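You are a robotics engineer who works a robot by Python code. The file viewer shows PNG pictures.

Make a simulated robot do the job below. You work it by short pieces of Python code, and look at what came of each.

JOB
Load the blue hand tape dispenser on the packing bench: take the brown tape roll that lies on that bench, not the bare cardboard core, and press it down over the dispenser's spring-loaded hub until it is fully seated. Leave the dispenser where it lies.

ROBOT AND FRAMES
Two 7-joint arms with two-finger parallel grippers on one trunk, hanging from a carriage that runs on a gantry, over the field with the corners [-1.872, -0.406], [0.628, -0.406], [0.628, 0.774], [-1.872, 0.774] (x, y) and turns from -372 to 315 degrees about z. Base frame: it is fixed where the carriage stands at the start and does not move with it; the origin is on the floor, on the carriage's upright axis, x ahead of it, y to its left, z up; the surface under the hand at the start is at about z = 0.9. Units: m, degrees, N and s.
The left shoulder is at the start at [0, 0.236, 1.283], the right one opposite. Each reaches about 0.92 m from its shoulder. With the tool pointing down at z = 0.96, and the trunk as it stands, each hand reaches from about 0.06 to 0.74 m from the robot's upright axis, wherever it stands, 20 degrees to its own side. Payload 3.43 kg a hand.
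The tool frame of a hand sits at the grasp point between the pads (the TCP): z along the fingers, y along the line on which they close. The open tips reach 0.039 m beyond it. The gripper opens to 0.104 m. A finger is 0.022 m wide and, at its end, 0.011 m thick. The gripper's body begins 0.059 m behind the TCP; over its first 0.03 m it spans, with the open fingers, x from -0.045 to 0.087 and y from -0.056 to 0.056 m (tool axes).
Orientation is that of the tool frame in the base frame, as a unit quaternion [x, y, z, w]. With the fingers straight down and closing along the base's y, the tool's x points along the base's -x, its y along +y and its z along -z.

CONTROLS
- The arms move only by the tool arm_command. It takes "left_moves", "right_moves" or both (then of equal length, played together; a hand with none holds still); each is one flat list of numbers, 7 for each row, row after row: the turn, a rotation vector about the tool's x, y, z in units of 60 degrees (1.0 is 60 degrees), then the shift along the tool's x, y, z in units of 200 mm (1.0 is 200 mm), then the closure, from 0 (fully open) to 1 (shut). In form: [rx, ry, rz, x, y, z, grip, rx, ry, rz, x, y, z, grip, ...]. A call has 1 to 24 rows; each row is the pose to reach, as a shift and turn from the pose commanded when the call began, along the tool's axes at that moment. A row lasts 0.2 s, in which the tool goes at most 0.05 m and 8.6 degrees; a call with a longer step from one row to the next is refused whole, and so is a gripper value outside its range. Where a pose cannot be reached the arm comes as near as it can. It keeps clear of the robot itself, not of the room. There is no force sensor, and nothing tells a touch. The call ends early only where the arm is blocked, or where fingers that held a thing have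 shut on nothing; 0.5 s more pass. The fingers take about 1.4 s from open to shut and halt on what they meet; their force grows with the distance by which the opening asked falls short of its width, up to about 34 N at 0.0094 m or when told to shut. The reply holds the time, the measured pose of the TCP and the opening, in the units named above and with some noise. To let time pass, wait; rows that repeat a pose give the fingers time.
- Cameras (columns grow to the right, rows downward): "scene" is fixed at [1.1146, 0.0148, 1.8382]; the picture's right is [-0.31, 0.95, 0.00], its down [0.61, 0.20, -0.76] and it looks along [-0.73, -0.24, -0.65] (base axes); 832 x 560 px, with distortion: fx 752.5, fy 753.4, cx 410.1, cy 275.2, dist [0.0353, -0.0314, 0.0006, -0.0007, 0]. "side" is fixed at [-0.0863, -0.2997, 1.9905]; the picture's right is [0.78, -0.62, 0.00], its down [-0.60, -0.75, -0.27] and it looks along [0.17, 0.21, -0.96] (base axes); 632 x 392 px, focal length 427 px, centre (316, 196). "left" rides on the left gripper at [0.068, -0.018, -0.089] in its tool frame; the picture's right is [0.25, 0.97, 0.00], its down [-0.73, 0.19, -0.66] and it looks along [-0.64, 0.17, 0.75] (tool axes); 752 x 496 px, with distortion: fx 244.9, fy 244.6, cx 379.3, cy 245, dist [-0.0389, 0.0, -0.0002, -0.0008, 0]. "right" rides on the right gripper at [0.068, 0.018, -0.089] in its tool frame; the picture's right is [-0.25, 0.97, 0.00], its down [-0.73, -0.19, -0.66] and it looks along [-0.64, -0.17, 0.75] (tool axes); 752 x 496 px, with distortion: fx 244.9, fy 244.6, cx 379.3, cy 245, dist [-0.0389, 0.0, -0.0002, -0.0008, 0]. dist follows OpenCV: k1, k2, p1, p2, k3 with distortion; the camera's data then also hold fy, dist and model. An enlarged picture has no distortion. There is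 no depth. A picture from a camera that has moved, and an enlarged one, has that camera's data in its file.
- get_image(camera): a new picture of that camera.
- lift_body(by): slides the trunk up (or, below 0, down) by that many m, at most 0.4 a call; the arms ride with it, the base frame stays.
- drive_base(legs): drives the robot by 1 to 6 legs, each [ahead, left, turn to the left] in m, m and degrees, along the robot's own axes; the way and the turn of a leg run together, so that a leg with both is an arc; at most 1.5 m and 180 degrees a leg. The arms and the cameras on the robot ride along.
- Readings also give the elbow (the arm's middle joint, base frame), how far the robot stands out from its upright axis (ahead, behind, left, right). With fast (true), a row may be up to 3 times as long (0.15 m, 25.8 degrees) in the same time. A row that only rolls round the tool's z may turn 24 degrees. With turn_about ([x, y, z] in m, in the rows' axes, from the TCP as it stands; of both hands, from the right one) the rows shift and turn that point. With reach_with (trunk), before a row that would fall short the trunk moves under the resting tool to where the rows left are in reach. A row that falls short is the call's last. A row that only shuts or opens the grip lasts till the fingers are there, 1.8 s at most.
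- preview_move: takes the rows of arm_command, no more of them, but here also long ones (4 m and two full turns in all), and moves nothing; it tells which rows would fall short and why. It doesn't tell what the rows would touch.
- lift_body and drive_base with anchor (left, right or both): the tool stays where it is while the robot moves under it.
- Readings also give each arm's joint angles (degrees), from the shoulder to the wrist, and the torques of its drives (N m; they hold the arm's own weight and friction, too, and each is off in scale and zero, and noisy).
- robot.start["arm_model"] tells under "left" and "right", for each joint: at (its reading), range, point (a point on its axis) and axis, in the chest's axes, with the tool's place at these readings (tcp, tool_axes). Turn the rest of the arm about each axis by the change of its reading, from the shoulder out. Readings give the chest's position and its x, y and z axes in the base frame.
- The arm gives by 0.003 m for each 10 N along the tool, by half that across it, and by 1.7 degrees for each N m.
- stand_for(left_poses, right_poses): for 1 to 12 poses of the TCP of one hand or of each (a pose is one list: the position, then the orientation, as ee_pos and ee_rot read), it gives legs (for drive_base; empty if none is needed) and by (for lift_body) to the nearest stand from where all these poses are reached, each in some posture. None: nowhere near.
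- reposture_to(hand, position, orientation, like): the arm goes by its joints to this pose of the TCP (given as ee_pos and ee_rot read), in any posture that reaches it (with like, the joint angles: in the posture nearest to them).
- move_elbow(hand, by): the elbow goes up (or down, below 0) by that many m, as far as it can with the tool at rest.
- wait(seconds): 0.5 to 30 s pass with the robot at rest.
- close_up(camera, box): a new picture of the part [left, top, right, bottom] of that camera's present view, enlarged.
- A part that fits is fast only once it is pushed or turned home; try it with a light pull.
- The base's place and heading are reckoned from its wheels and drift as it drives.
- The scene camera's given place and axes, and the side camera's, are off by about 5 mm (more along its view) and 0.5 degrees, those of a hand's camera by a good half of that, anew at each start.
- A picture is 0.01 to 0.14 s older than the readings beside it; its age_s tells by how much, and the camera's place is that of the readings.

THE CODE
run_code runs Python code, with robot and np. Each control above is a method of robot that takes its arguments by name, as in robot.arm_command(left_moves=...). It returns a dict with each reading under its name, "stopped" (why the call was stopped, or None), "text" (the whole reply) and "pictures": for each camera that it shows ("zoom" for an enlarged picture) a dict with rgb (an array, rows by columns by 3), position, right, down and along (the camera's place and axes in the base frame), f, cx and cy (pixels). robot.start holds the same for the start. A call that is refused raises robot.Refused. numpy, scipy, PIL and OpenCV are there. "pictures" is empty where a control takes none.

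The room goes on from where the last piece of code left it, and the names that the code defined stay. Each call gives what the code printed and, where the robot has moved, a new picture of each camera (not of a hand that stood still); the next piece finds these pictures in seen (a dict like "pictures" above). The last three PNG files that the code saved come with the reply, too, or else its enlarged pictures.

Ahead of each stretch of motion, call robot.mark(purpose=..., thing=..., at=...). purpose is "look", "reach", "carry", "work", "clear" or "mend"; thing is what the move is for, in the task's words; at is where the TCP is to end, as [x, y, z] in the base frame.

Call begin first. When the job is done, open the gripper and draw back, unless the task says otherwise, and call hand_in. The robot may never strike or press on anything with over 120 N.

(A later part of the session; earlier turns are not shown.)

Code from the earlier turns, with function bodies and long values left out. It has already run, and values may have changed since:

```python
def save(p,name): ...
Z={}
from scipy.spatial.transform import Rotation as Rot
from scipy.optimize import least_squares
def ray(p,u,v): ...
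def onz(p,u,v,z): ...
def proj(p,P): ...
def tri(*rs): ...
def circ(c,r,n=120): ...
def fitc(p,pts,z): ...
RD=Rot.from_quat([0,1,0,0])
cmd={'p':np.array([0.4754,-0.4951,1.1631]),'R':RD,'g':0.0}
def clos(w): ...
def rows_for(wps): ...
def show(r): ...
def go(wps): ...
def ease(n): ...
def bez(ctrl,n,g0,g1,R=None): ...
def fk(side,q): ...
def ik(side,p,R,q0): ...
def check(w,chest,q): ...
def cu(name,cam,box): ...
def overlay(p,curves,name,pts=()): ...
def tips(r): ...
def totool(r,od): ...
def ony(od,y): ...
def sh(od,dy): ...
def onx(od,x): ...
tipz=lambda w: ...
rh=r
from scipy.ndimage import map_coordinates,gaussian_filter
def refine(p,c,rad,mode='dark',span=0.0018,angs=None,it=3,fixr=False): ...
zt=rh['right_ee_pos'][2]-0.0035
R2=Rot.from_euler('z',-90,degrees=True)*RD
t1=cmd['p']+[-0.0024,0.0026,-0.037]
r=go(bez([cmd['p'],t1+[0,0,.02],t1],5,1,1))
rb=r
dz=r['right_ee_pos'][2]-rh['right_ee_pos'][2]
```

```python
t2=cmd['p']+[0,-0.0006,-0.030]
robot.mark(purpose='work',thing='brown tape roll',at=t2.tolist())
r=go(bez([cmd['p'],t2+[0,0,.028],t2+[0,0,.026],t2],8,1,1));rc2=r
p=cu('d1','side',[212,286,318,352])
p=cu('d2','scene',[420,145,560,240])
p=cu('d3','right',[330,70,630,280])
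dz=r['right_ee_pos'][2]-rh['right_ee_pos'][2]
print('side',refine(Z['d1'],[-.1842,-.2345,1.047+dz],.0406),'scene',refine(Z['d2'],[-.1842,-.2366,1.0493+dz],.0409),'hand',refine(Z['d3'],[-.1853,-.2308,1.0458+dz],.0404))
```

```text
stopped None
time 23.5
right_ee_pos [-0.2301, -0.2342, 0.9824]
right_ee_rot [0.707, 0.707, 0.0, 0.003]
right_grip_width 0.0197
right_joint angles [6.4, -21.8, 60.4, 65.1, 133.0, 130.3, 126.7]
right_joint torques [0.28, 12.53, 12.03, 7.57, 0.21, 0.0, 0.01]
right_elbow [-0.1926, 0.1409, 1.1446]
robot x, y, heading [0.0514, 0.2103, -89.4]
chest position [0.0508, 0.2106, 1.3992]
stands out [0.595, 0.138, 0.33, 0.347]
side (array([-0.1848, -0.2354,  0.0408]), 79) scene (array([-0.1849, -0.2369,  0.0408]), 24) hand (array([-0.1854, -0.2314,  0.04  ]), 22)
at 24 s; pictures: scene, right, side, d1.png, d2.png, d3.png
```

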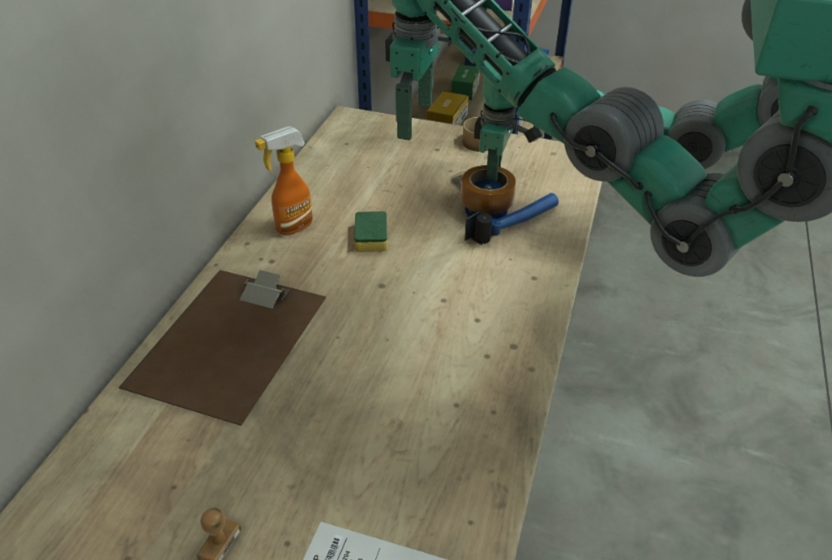

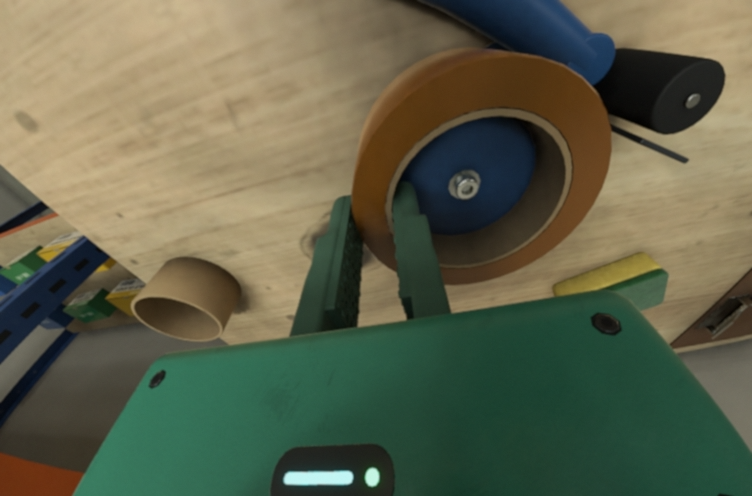

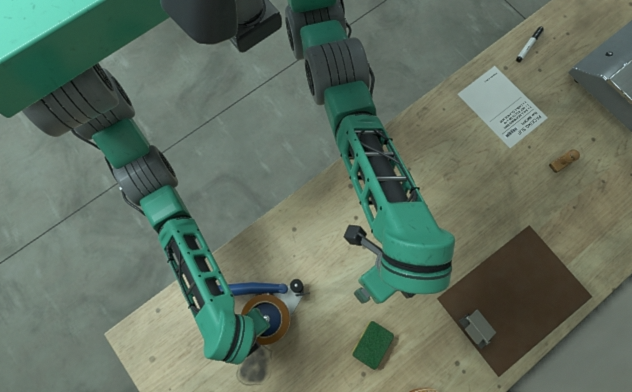

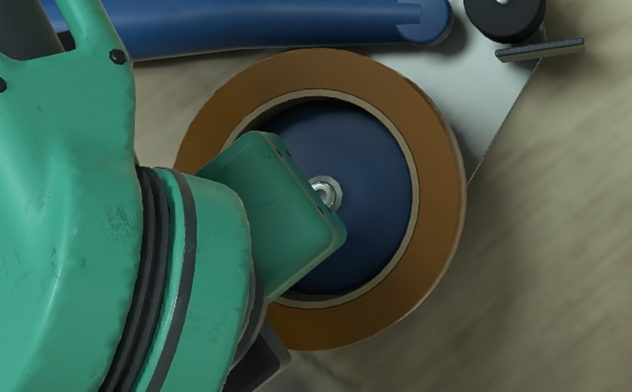

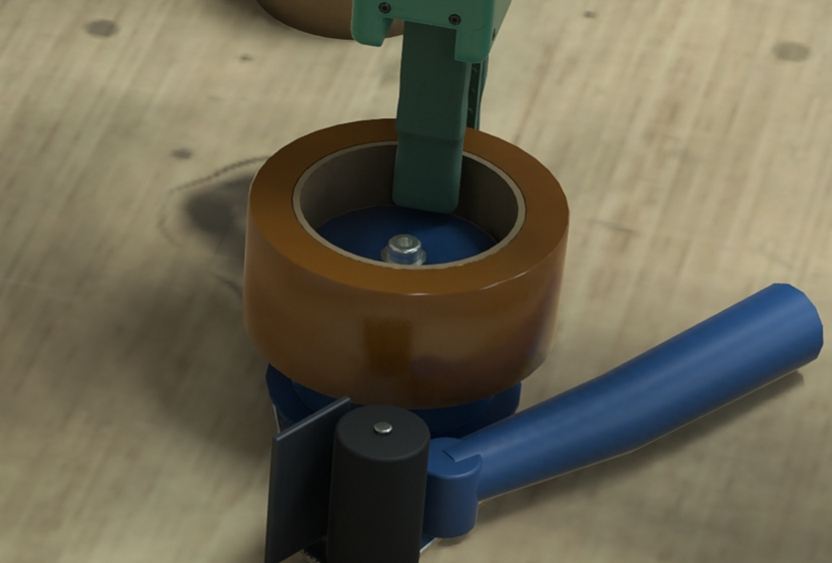

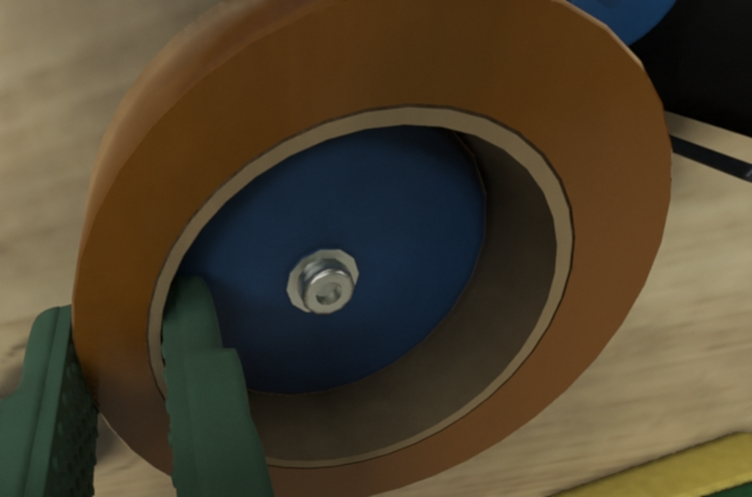

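```python
b=cmd['p'].copy();ctr=b+[0.0458,0,0]
robot.mark(purpose='reach',thing='brown tape roll',at=[float(ctr[0]),float(ctr[1]),1.022])
dx=[0,0,0,0,.004,.016,.030,.041,.0458,.0458]
zs=[b[2],.988,.998,1.010,1.020,1.026,1.028,1.027,1.025,1.022]
ws=[.029,.032,.036,.042,.054,.068,.080,.084,.084,.084]
r=go([(np.array([b[0]+x,b[1],z]),R2,clos(o)) for x,z,o in zip(dx,zs,ws)]);re_=r
p=cu('e1','side',[212,286,318,352])
p=cu('e2','scene',[420,145,560,240])
p=cu('e3','right',[220,70,530,290])
```

```text
stopped None
time 26.3
right_ee_pos [-0.1852, -0.2328, 1.0205]
right_ee_rot [0.706, 0.708, -0.003, 0.002]
right_grip_width 0.0843
right_joint angles [0.3, -23.0, 64.1, 67.2, 127.5, 138.0, 127.3]
right_joint torques [0.44, 12.69, 12.89, 8.68, 0.29, -0.13, 0.1]
right_elbow [-0.1851, 0.1372, 1.1515]
robot x, y, heading [0.0514, 0.2103, -89.4]
chest position [0.0508, 0.2107, 1.3992]
stands out [0.595, 0.137, 0.33, 0.307]
at 26 s; pictures: scene, right, side, e1.png, e2.png, e3.png
```

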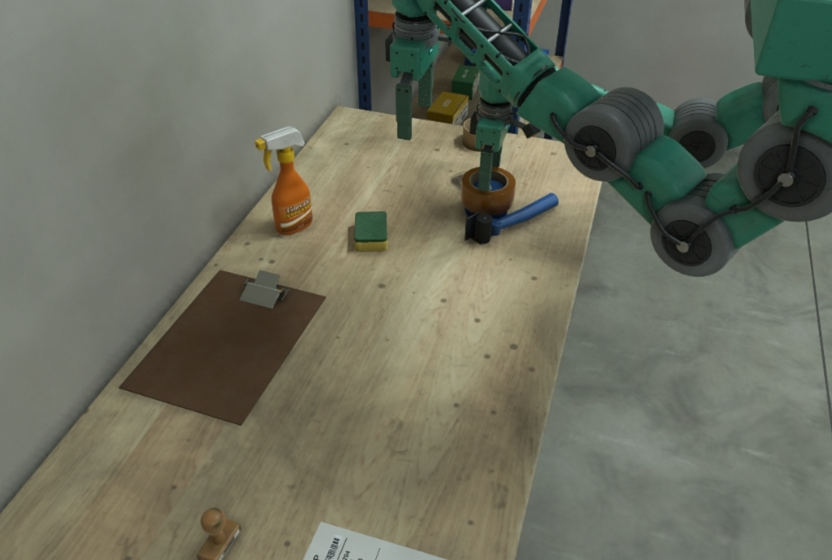

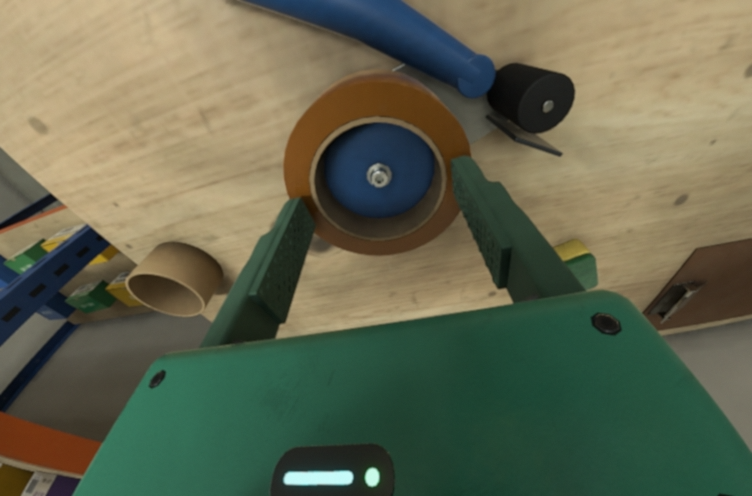

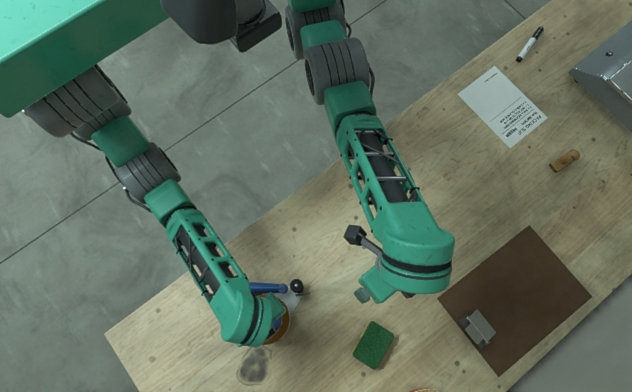

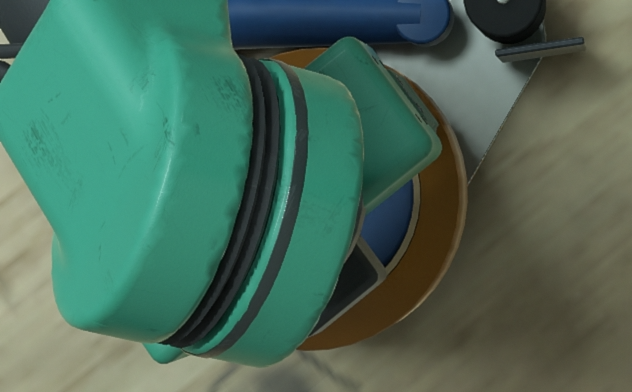

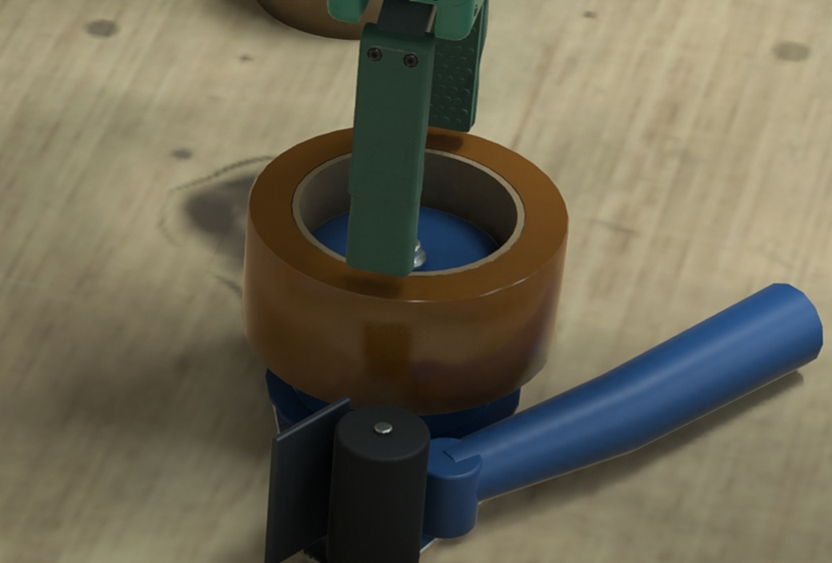

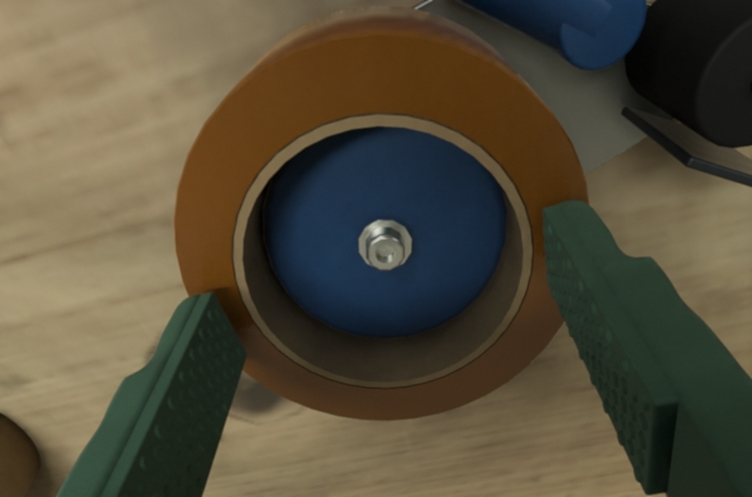

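```python
for z in (.973,.975,.977):
    c=fitc(Z['e3'],[(233,255),(382,114),(533,245),(385,387)],z)[0]
    print(z,refine(Z['e3'],[*c[:2],z],c[2]))
H=np.array([-0.1842,-0.2369,0])
overlay(Z['cd0'],[circ(H+[0,0,.960],.0355,60),circ(H+[0,0,.908],.037,60),circ(H+[0,0,.908],.046,60)],'o1.png')
for z in (.906,.908,.910): print(z,refine(Z['a2'],[*H[:2],z],.046,'edge',angs=np.r_[np.arange(95,140,2),np.arange(-120,-75,2)],fixr=True))
for z in (.958,.960,.962): print(z,refine(Z['cd0'],[*H[:2],z],.0362,'edge',angs=np.arange(110,200,2),fixr=True,span=.004))
def force(r,r0):
    q=np.array(r['right_joint angles']);J=np.zeros((3,7));p0=fk('right',q)[0]
    for i in range(7):
        dq=q.copy();dq[i]+=.01;J[:,i]=(fk('right',dq)[0]-p0)/np.radians(.01)
    return np.linalg.lstsq(J.T,np.array(r['right_joint torques'])-np.array(r0['right_joint torques']),rcond=None)[0].round(1)
print(cmd['p'],force(rc2,rb))
```

```text
0.973 (array([-0.187 , -0.2347,  0.0419]), 107)
0.975 (array([-0.1867, -0.2336,  0.0412]), 107)
0.977 (array([-0.1864, -0.2326,  0.0406]), 108)
0.906 (array([-0.1886, -0.2382,  0.046 ]), 28)
0.908 (array([-0.1855, -0.2376,  0.046 ]), 25)
0.91 (array([-0.1825, -0.2371,  0.046 ]), 24)
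0.958 (array([-0.1877, -0.2377,  0.0362]), 41)
0.96 (array([-0.1847, -0.2372,  0.0362]), 42)
0.962 (array([-0.1817, -0.2367,  0.0362]), 42)
[-0.1845 -0.2335  1.022 ] [ 1.6  0.  -5.3]
at 26 s; pictures: o1.png
```

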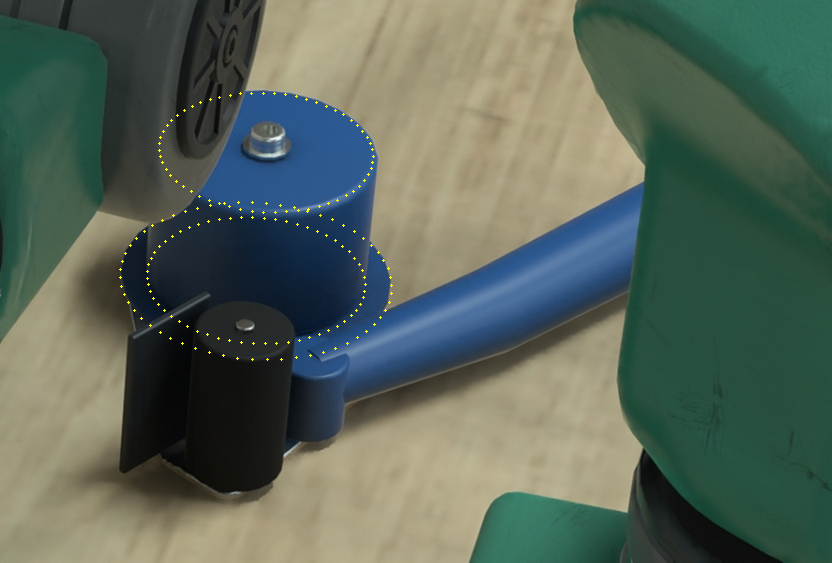

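```python
t3=np.array([-0.1853,-0.2338,0.983])
robot.mark(purpose='work',thing='brown tape roll',at=t3.tolist())
r=go(bez([cmd['p'],t3+[0,0,.03],t3],9,cmd['g'],cmd['g']));rp=r
print('force',force(r,re_))
p=cu('f2','scene',[420,155,560,250])
p=cu('f3','right',[220,50,530,270])
for z in (.956,.958,.960,.962): print(z,refine(Z['f2'],[-.1845,-.2378,z],.0409,span=.003))
```

```text
stopped None
time 28.2
right_ee_pos [-0.1849, -0.2349, 0.9896]
right_ee_rot [0.706, 0.708, -0.002, 0.003]
right_grip_width 0.0842
right_joint angles [0.4, -21.5, 58.6, 67.9, 131.7, 132.0, 131.5]
right_joint torques [0.96, 8.82, 8.1, 3.91, -0.01, -0.74, 0.0]
right_elbow [-0.1826, 0.1407, 1.1428]
robot x, y, heading [0.0514, 0.2104, -89.5]
chest position [0.0506, 0.2107, 1.3995]
stands out [0.595, 0.133, 0.33, 0.307]
force [  4.7  -1.2 -13. ]
0.956 (array([-0.1855, -0.2383,  0.0414]), 36)
0.958 (array([-0.1827, -0.2377,  0.0413]), 40)
0.96 (array([-0.1827, -0.2383,  0.0391]), 37)
0.962 (array([-0.1798, -0.2377,  0.0391]), 37)
at 28 s; pictures: scene, right, side, f2.png, f3.png
```

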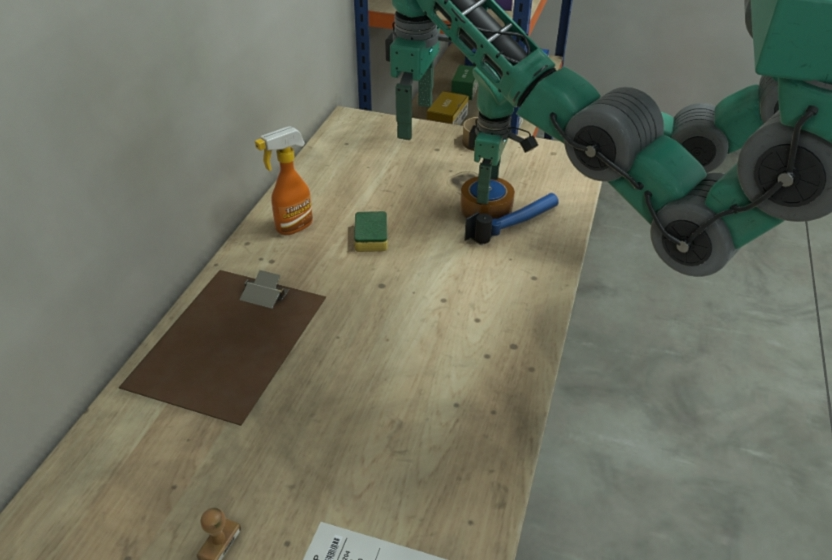

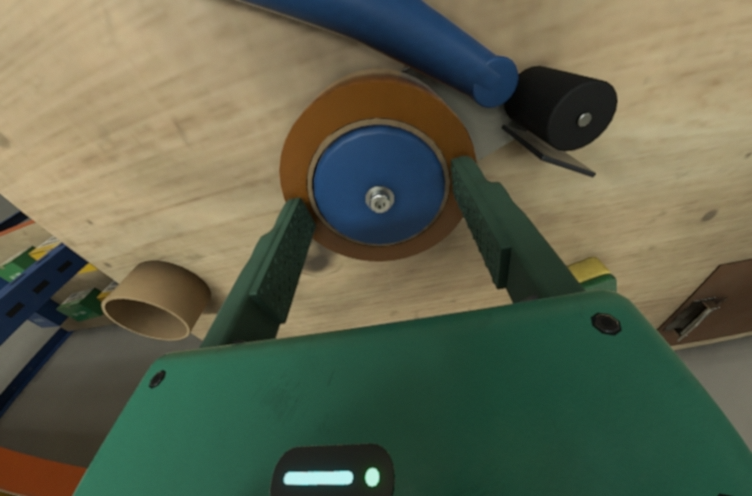

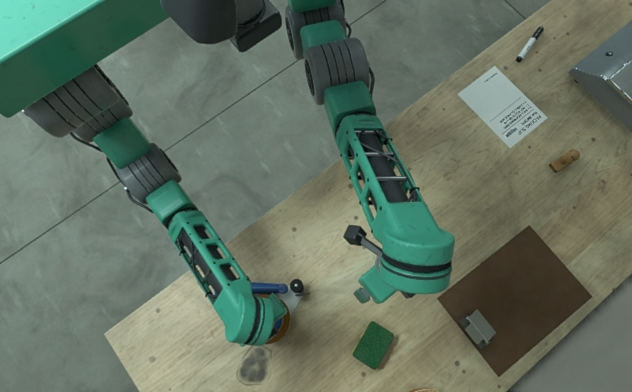

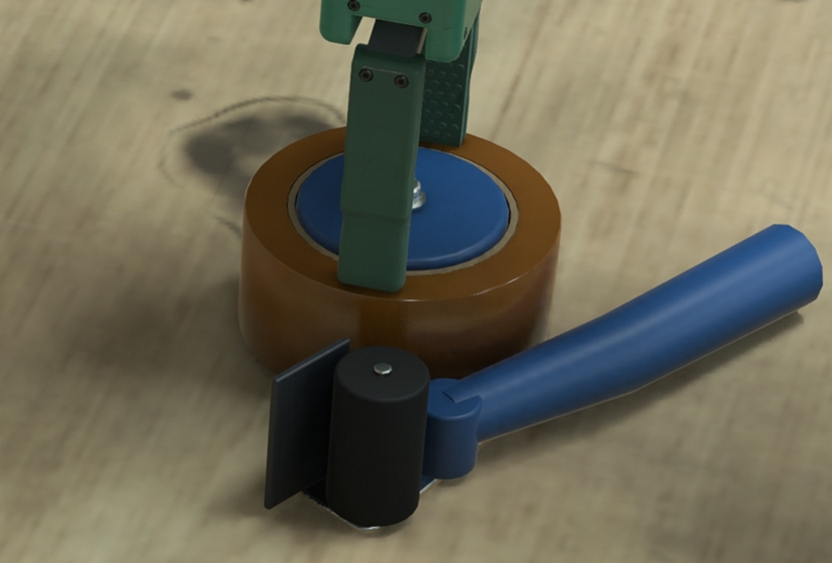

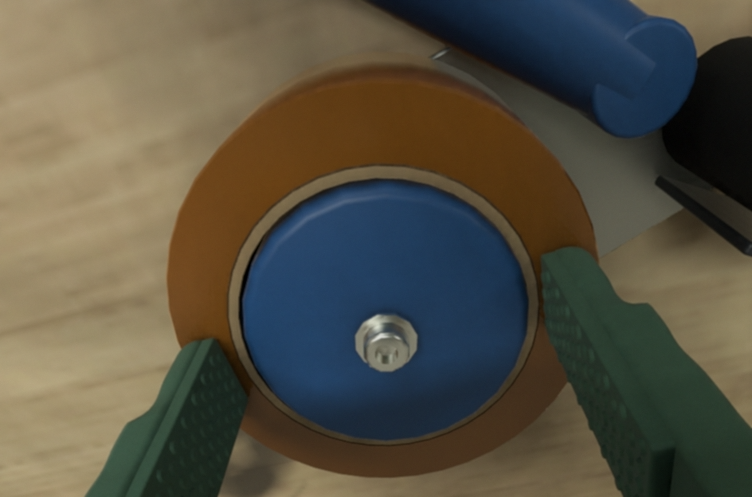

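```python
t4=t3-[0,0,.005]
robot.mark(purpose='work',thing='brown tape roll',at=t4.tolist())
r=go(bez([cmd['p'],t4],2,cmd['g'],cmd['g']))
print('force',force(r,re_))
p=cu('f4','scene',[420,155,560,250])
p=cu('f5','right',[220,50,530,270])
for n in ('f2','f4'): print(refine(Z[n],[-.1852,-.2382,.956],.0411,span=.0012))
```

```text
stopped None
time 29.0
right_ee_pos [-0.1851, -0.2345, 0.9908]
right_ee_rot [0.708, 0.707, 0.001, 0.001]
right_grip_width 0.0842
right_joint angles [0.4, -21.0, 58.5, 67.4, 131.5, 132.4, 131.3]
right_joint torques [1.23, 5.31, 4.27, 0.29, -0.05, -1.33, -0.09]
right_elbow [-0.1822, 0.1381, 1.1411]
robot x, y, heading [0.0514, 0.2104, -89.5]
chest position [0.0503, 0.2107, 1.3995]
stands out [0.595, 0.131, 0.329, 0.308]
force [  7.3  -1.8 -22.8]
(array([-0.1856, -0.2384,  0.0413]), 46)
(array([-0.1861, -0.2395,  0.041 ]), 50)
at 29 s; pictures: scene, side, f4.png, f5.png
```

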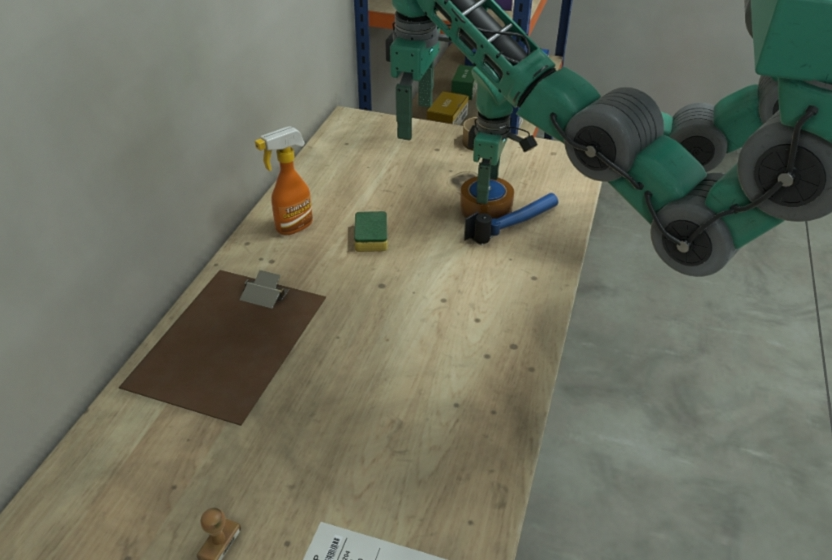

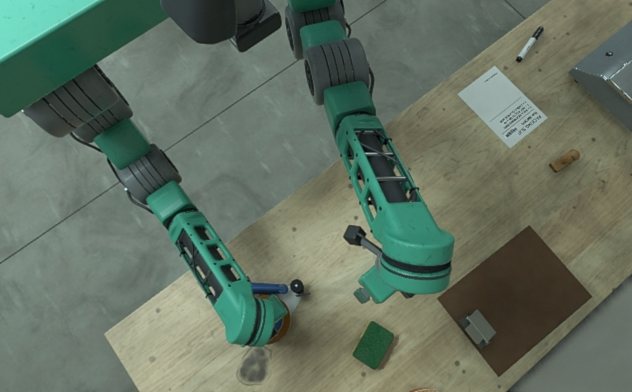

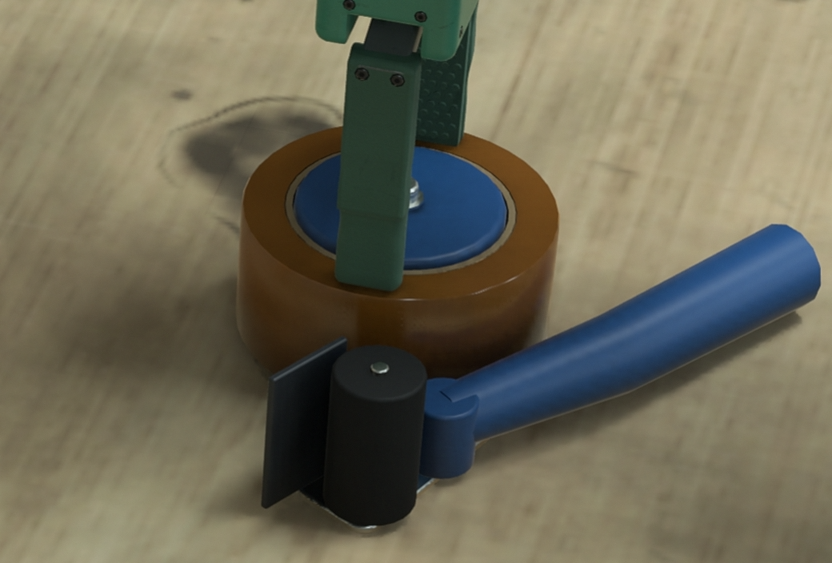

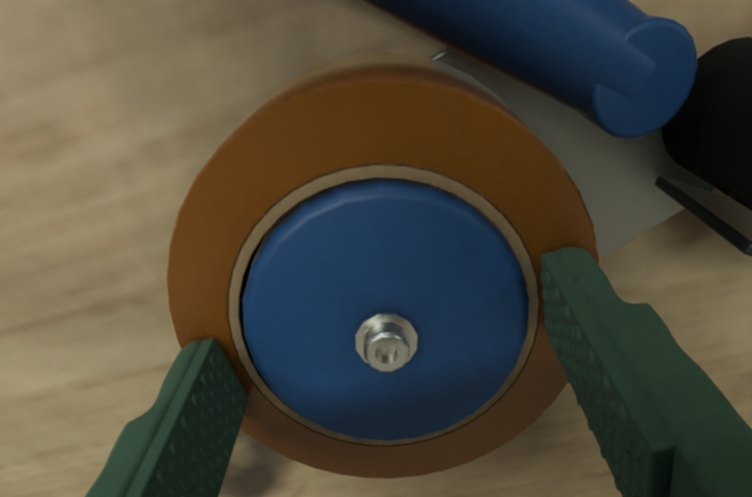

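```python
t5=np.array([t4[0],t4[1],1.12])
robot.mark(purpose='clear',thing='brown tape roll',at=t5.tolist())
g0=cmd['g']
w=[(p_,R_,g0 if p_[2]<1.005 else g0*max(0,1-(p_[2]-1.005)/.05)) for p_,R_,_ in bez([cmd['p'],t5],8,0,0)]
r=go(w)
p=cu('k1','scene',[420,155,560,250])
p=cu('k2','side',[205,270,325,350])
p=cu('k3','right',[250,10,520,190])
print(refine(Z['k1'],[-.1856,-.2388,.956],.0411,span=.0012))
```

```text
stopped None
time 30.9
right_ee_pos [-0.1861, -0.2335, 1.1184]
right_ee_rot [0.706, 0.708, -0.001, 0.003]
right_grip_width 0.104
right_joint angles [0.5, -25.1, 82.2, 59.3, 112.1, 157.2, 111.8]
right_joint torques [0.71, 13.09, 14.3, 8.07, 0.08, -0.05, -0.07]
right_elbow [-0.1882, 0.1231, 1.198]
robot x, y, heading [0.0514, 0.2104, -89.4]
chest position [0.0511, 0.2108, 1.4035]
stands out [0.595, 0.141, 0.33, 0.307]
(array([-0.1867, -0.2399,  0.041 ]), 68)
at 31 s; pictures: scene, right, side, k1.png, k2.png, k3.png
```

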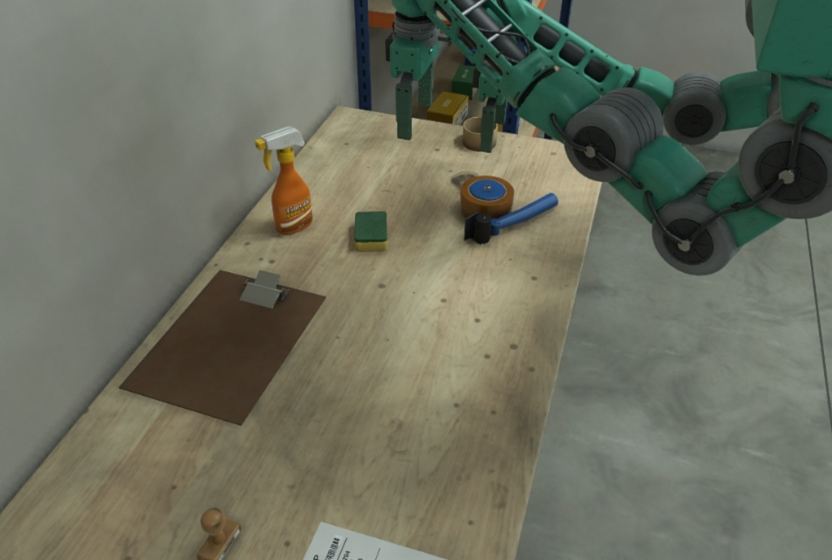

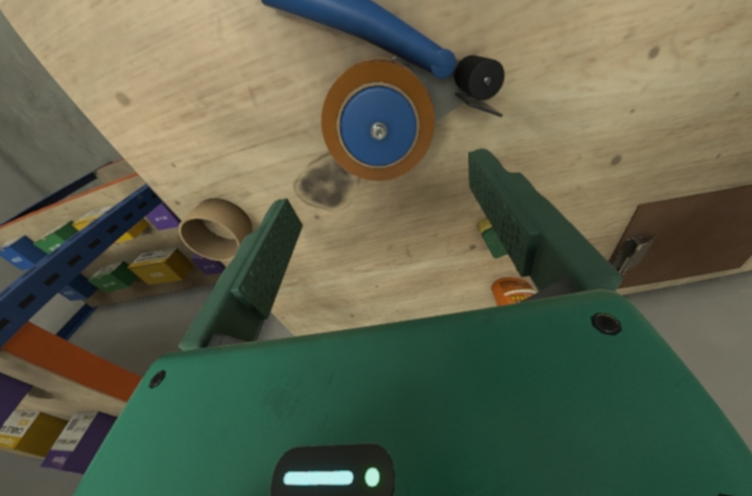

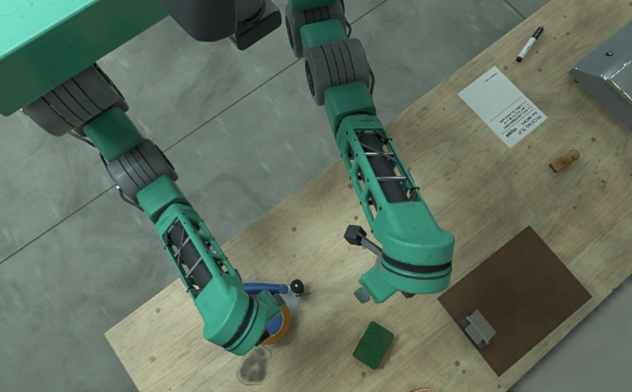

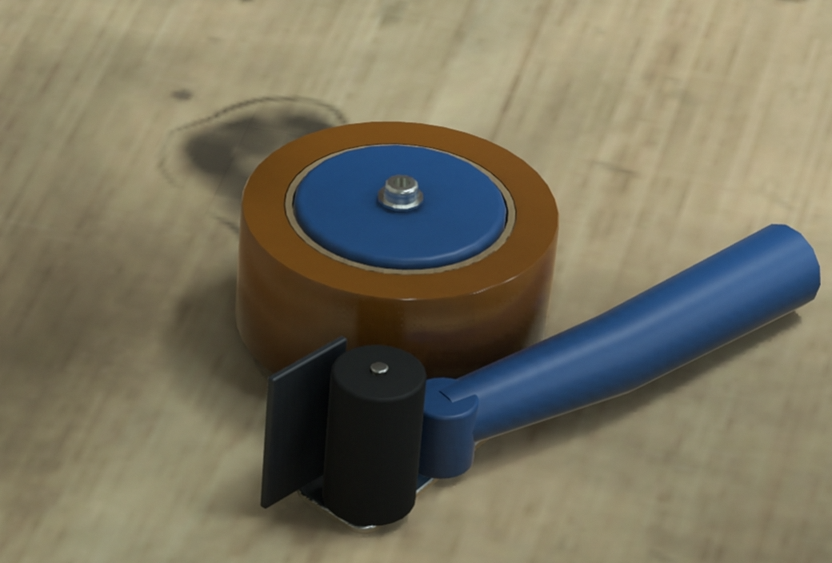

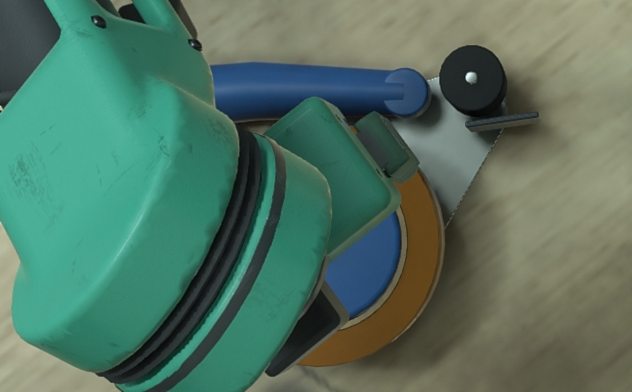

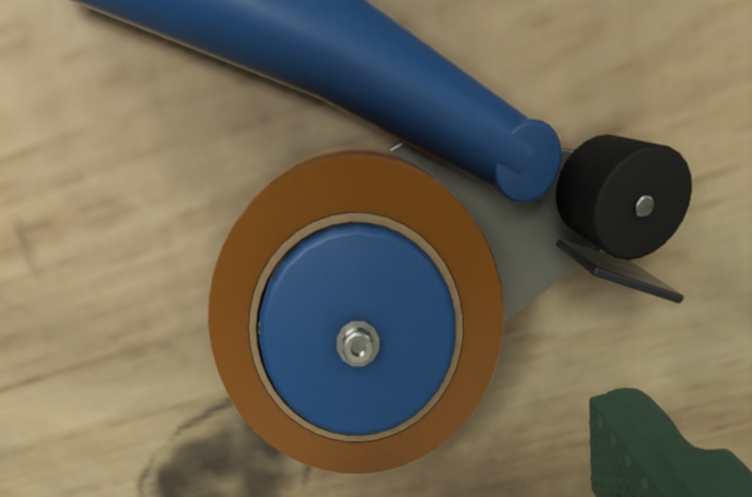

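Request:
hand_in()

```text
Handed in.
```

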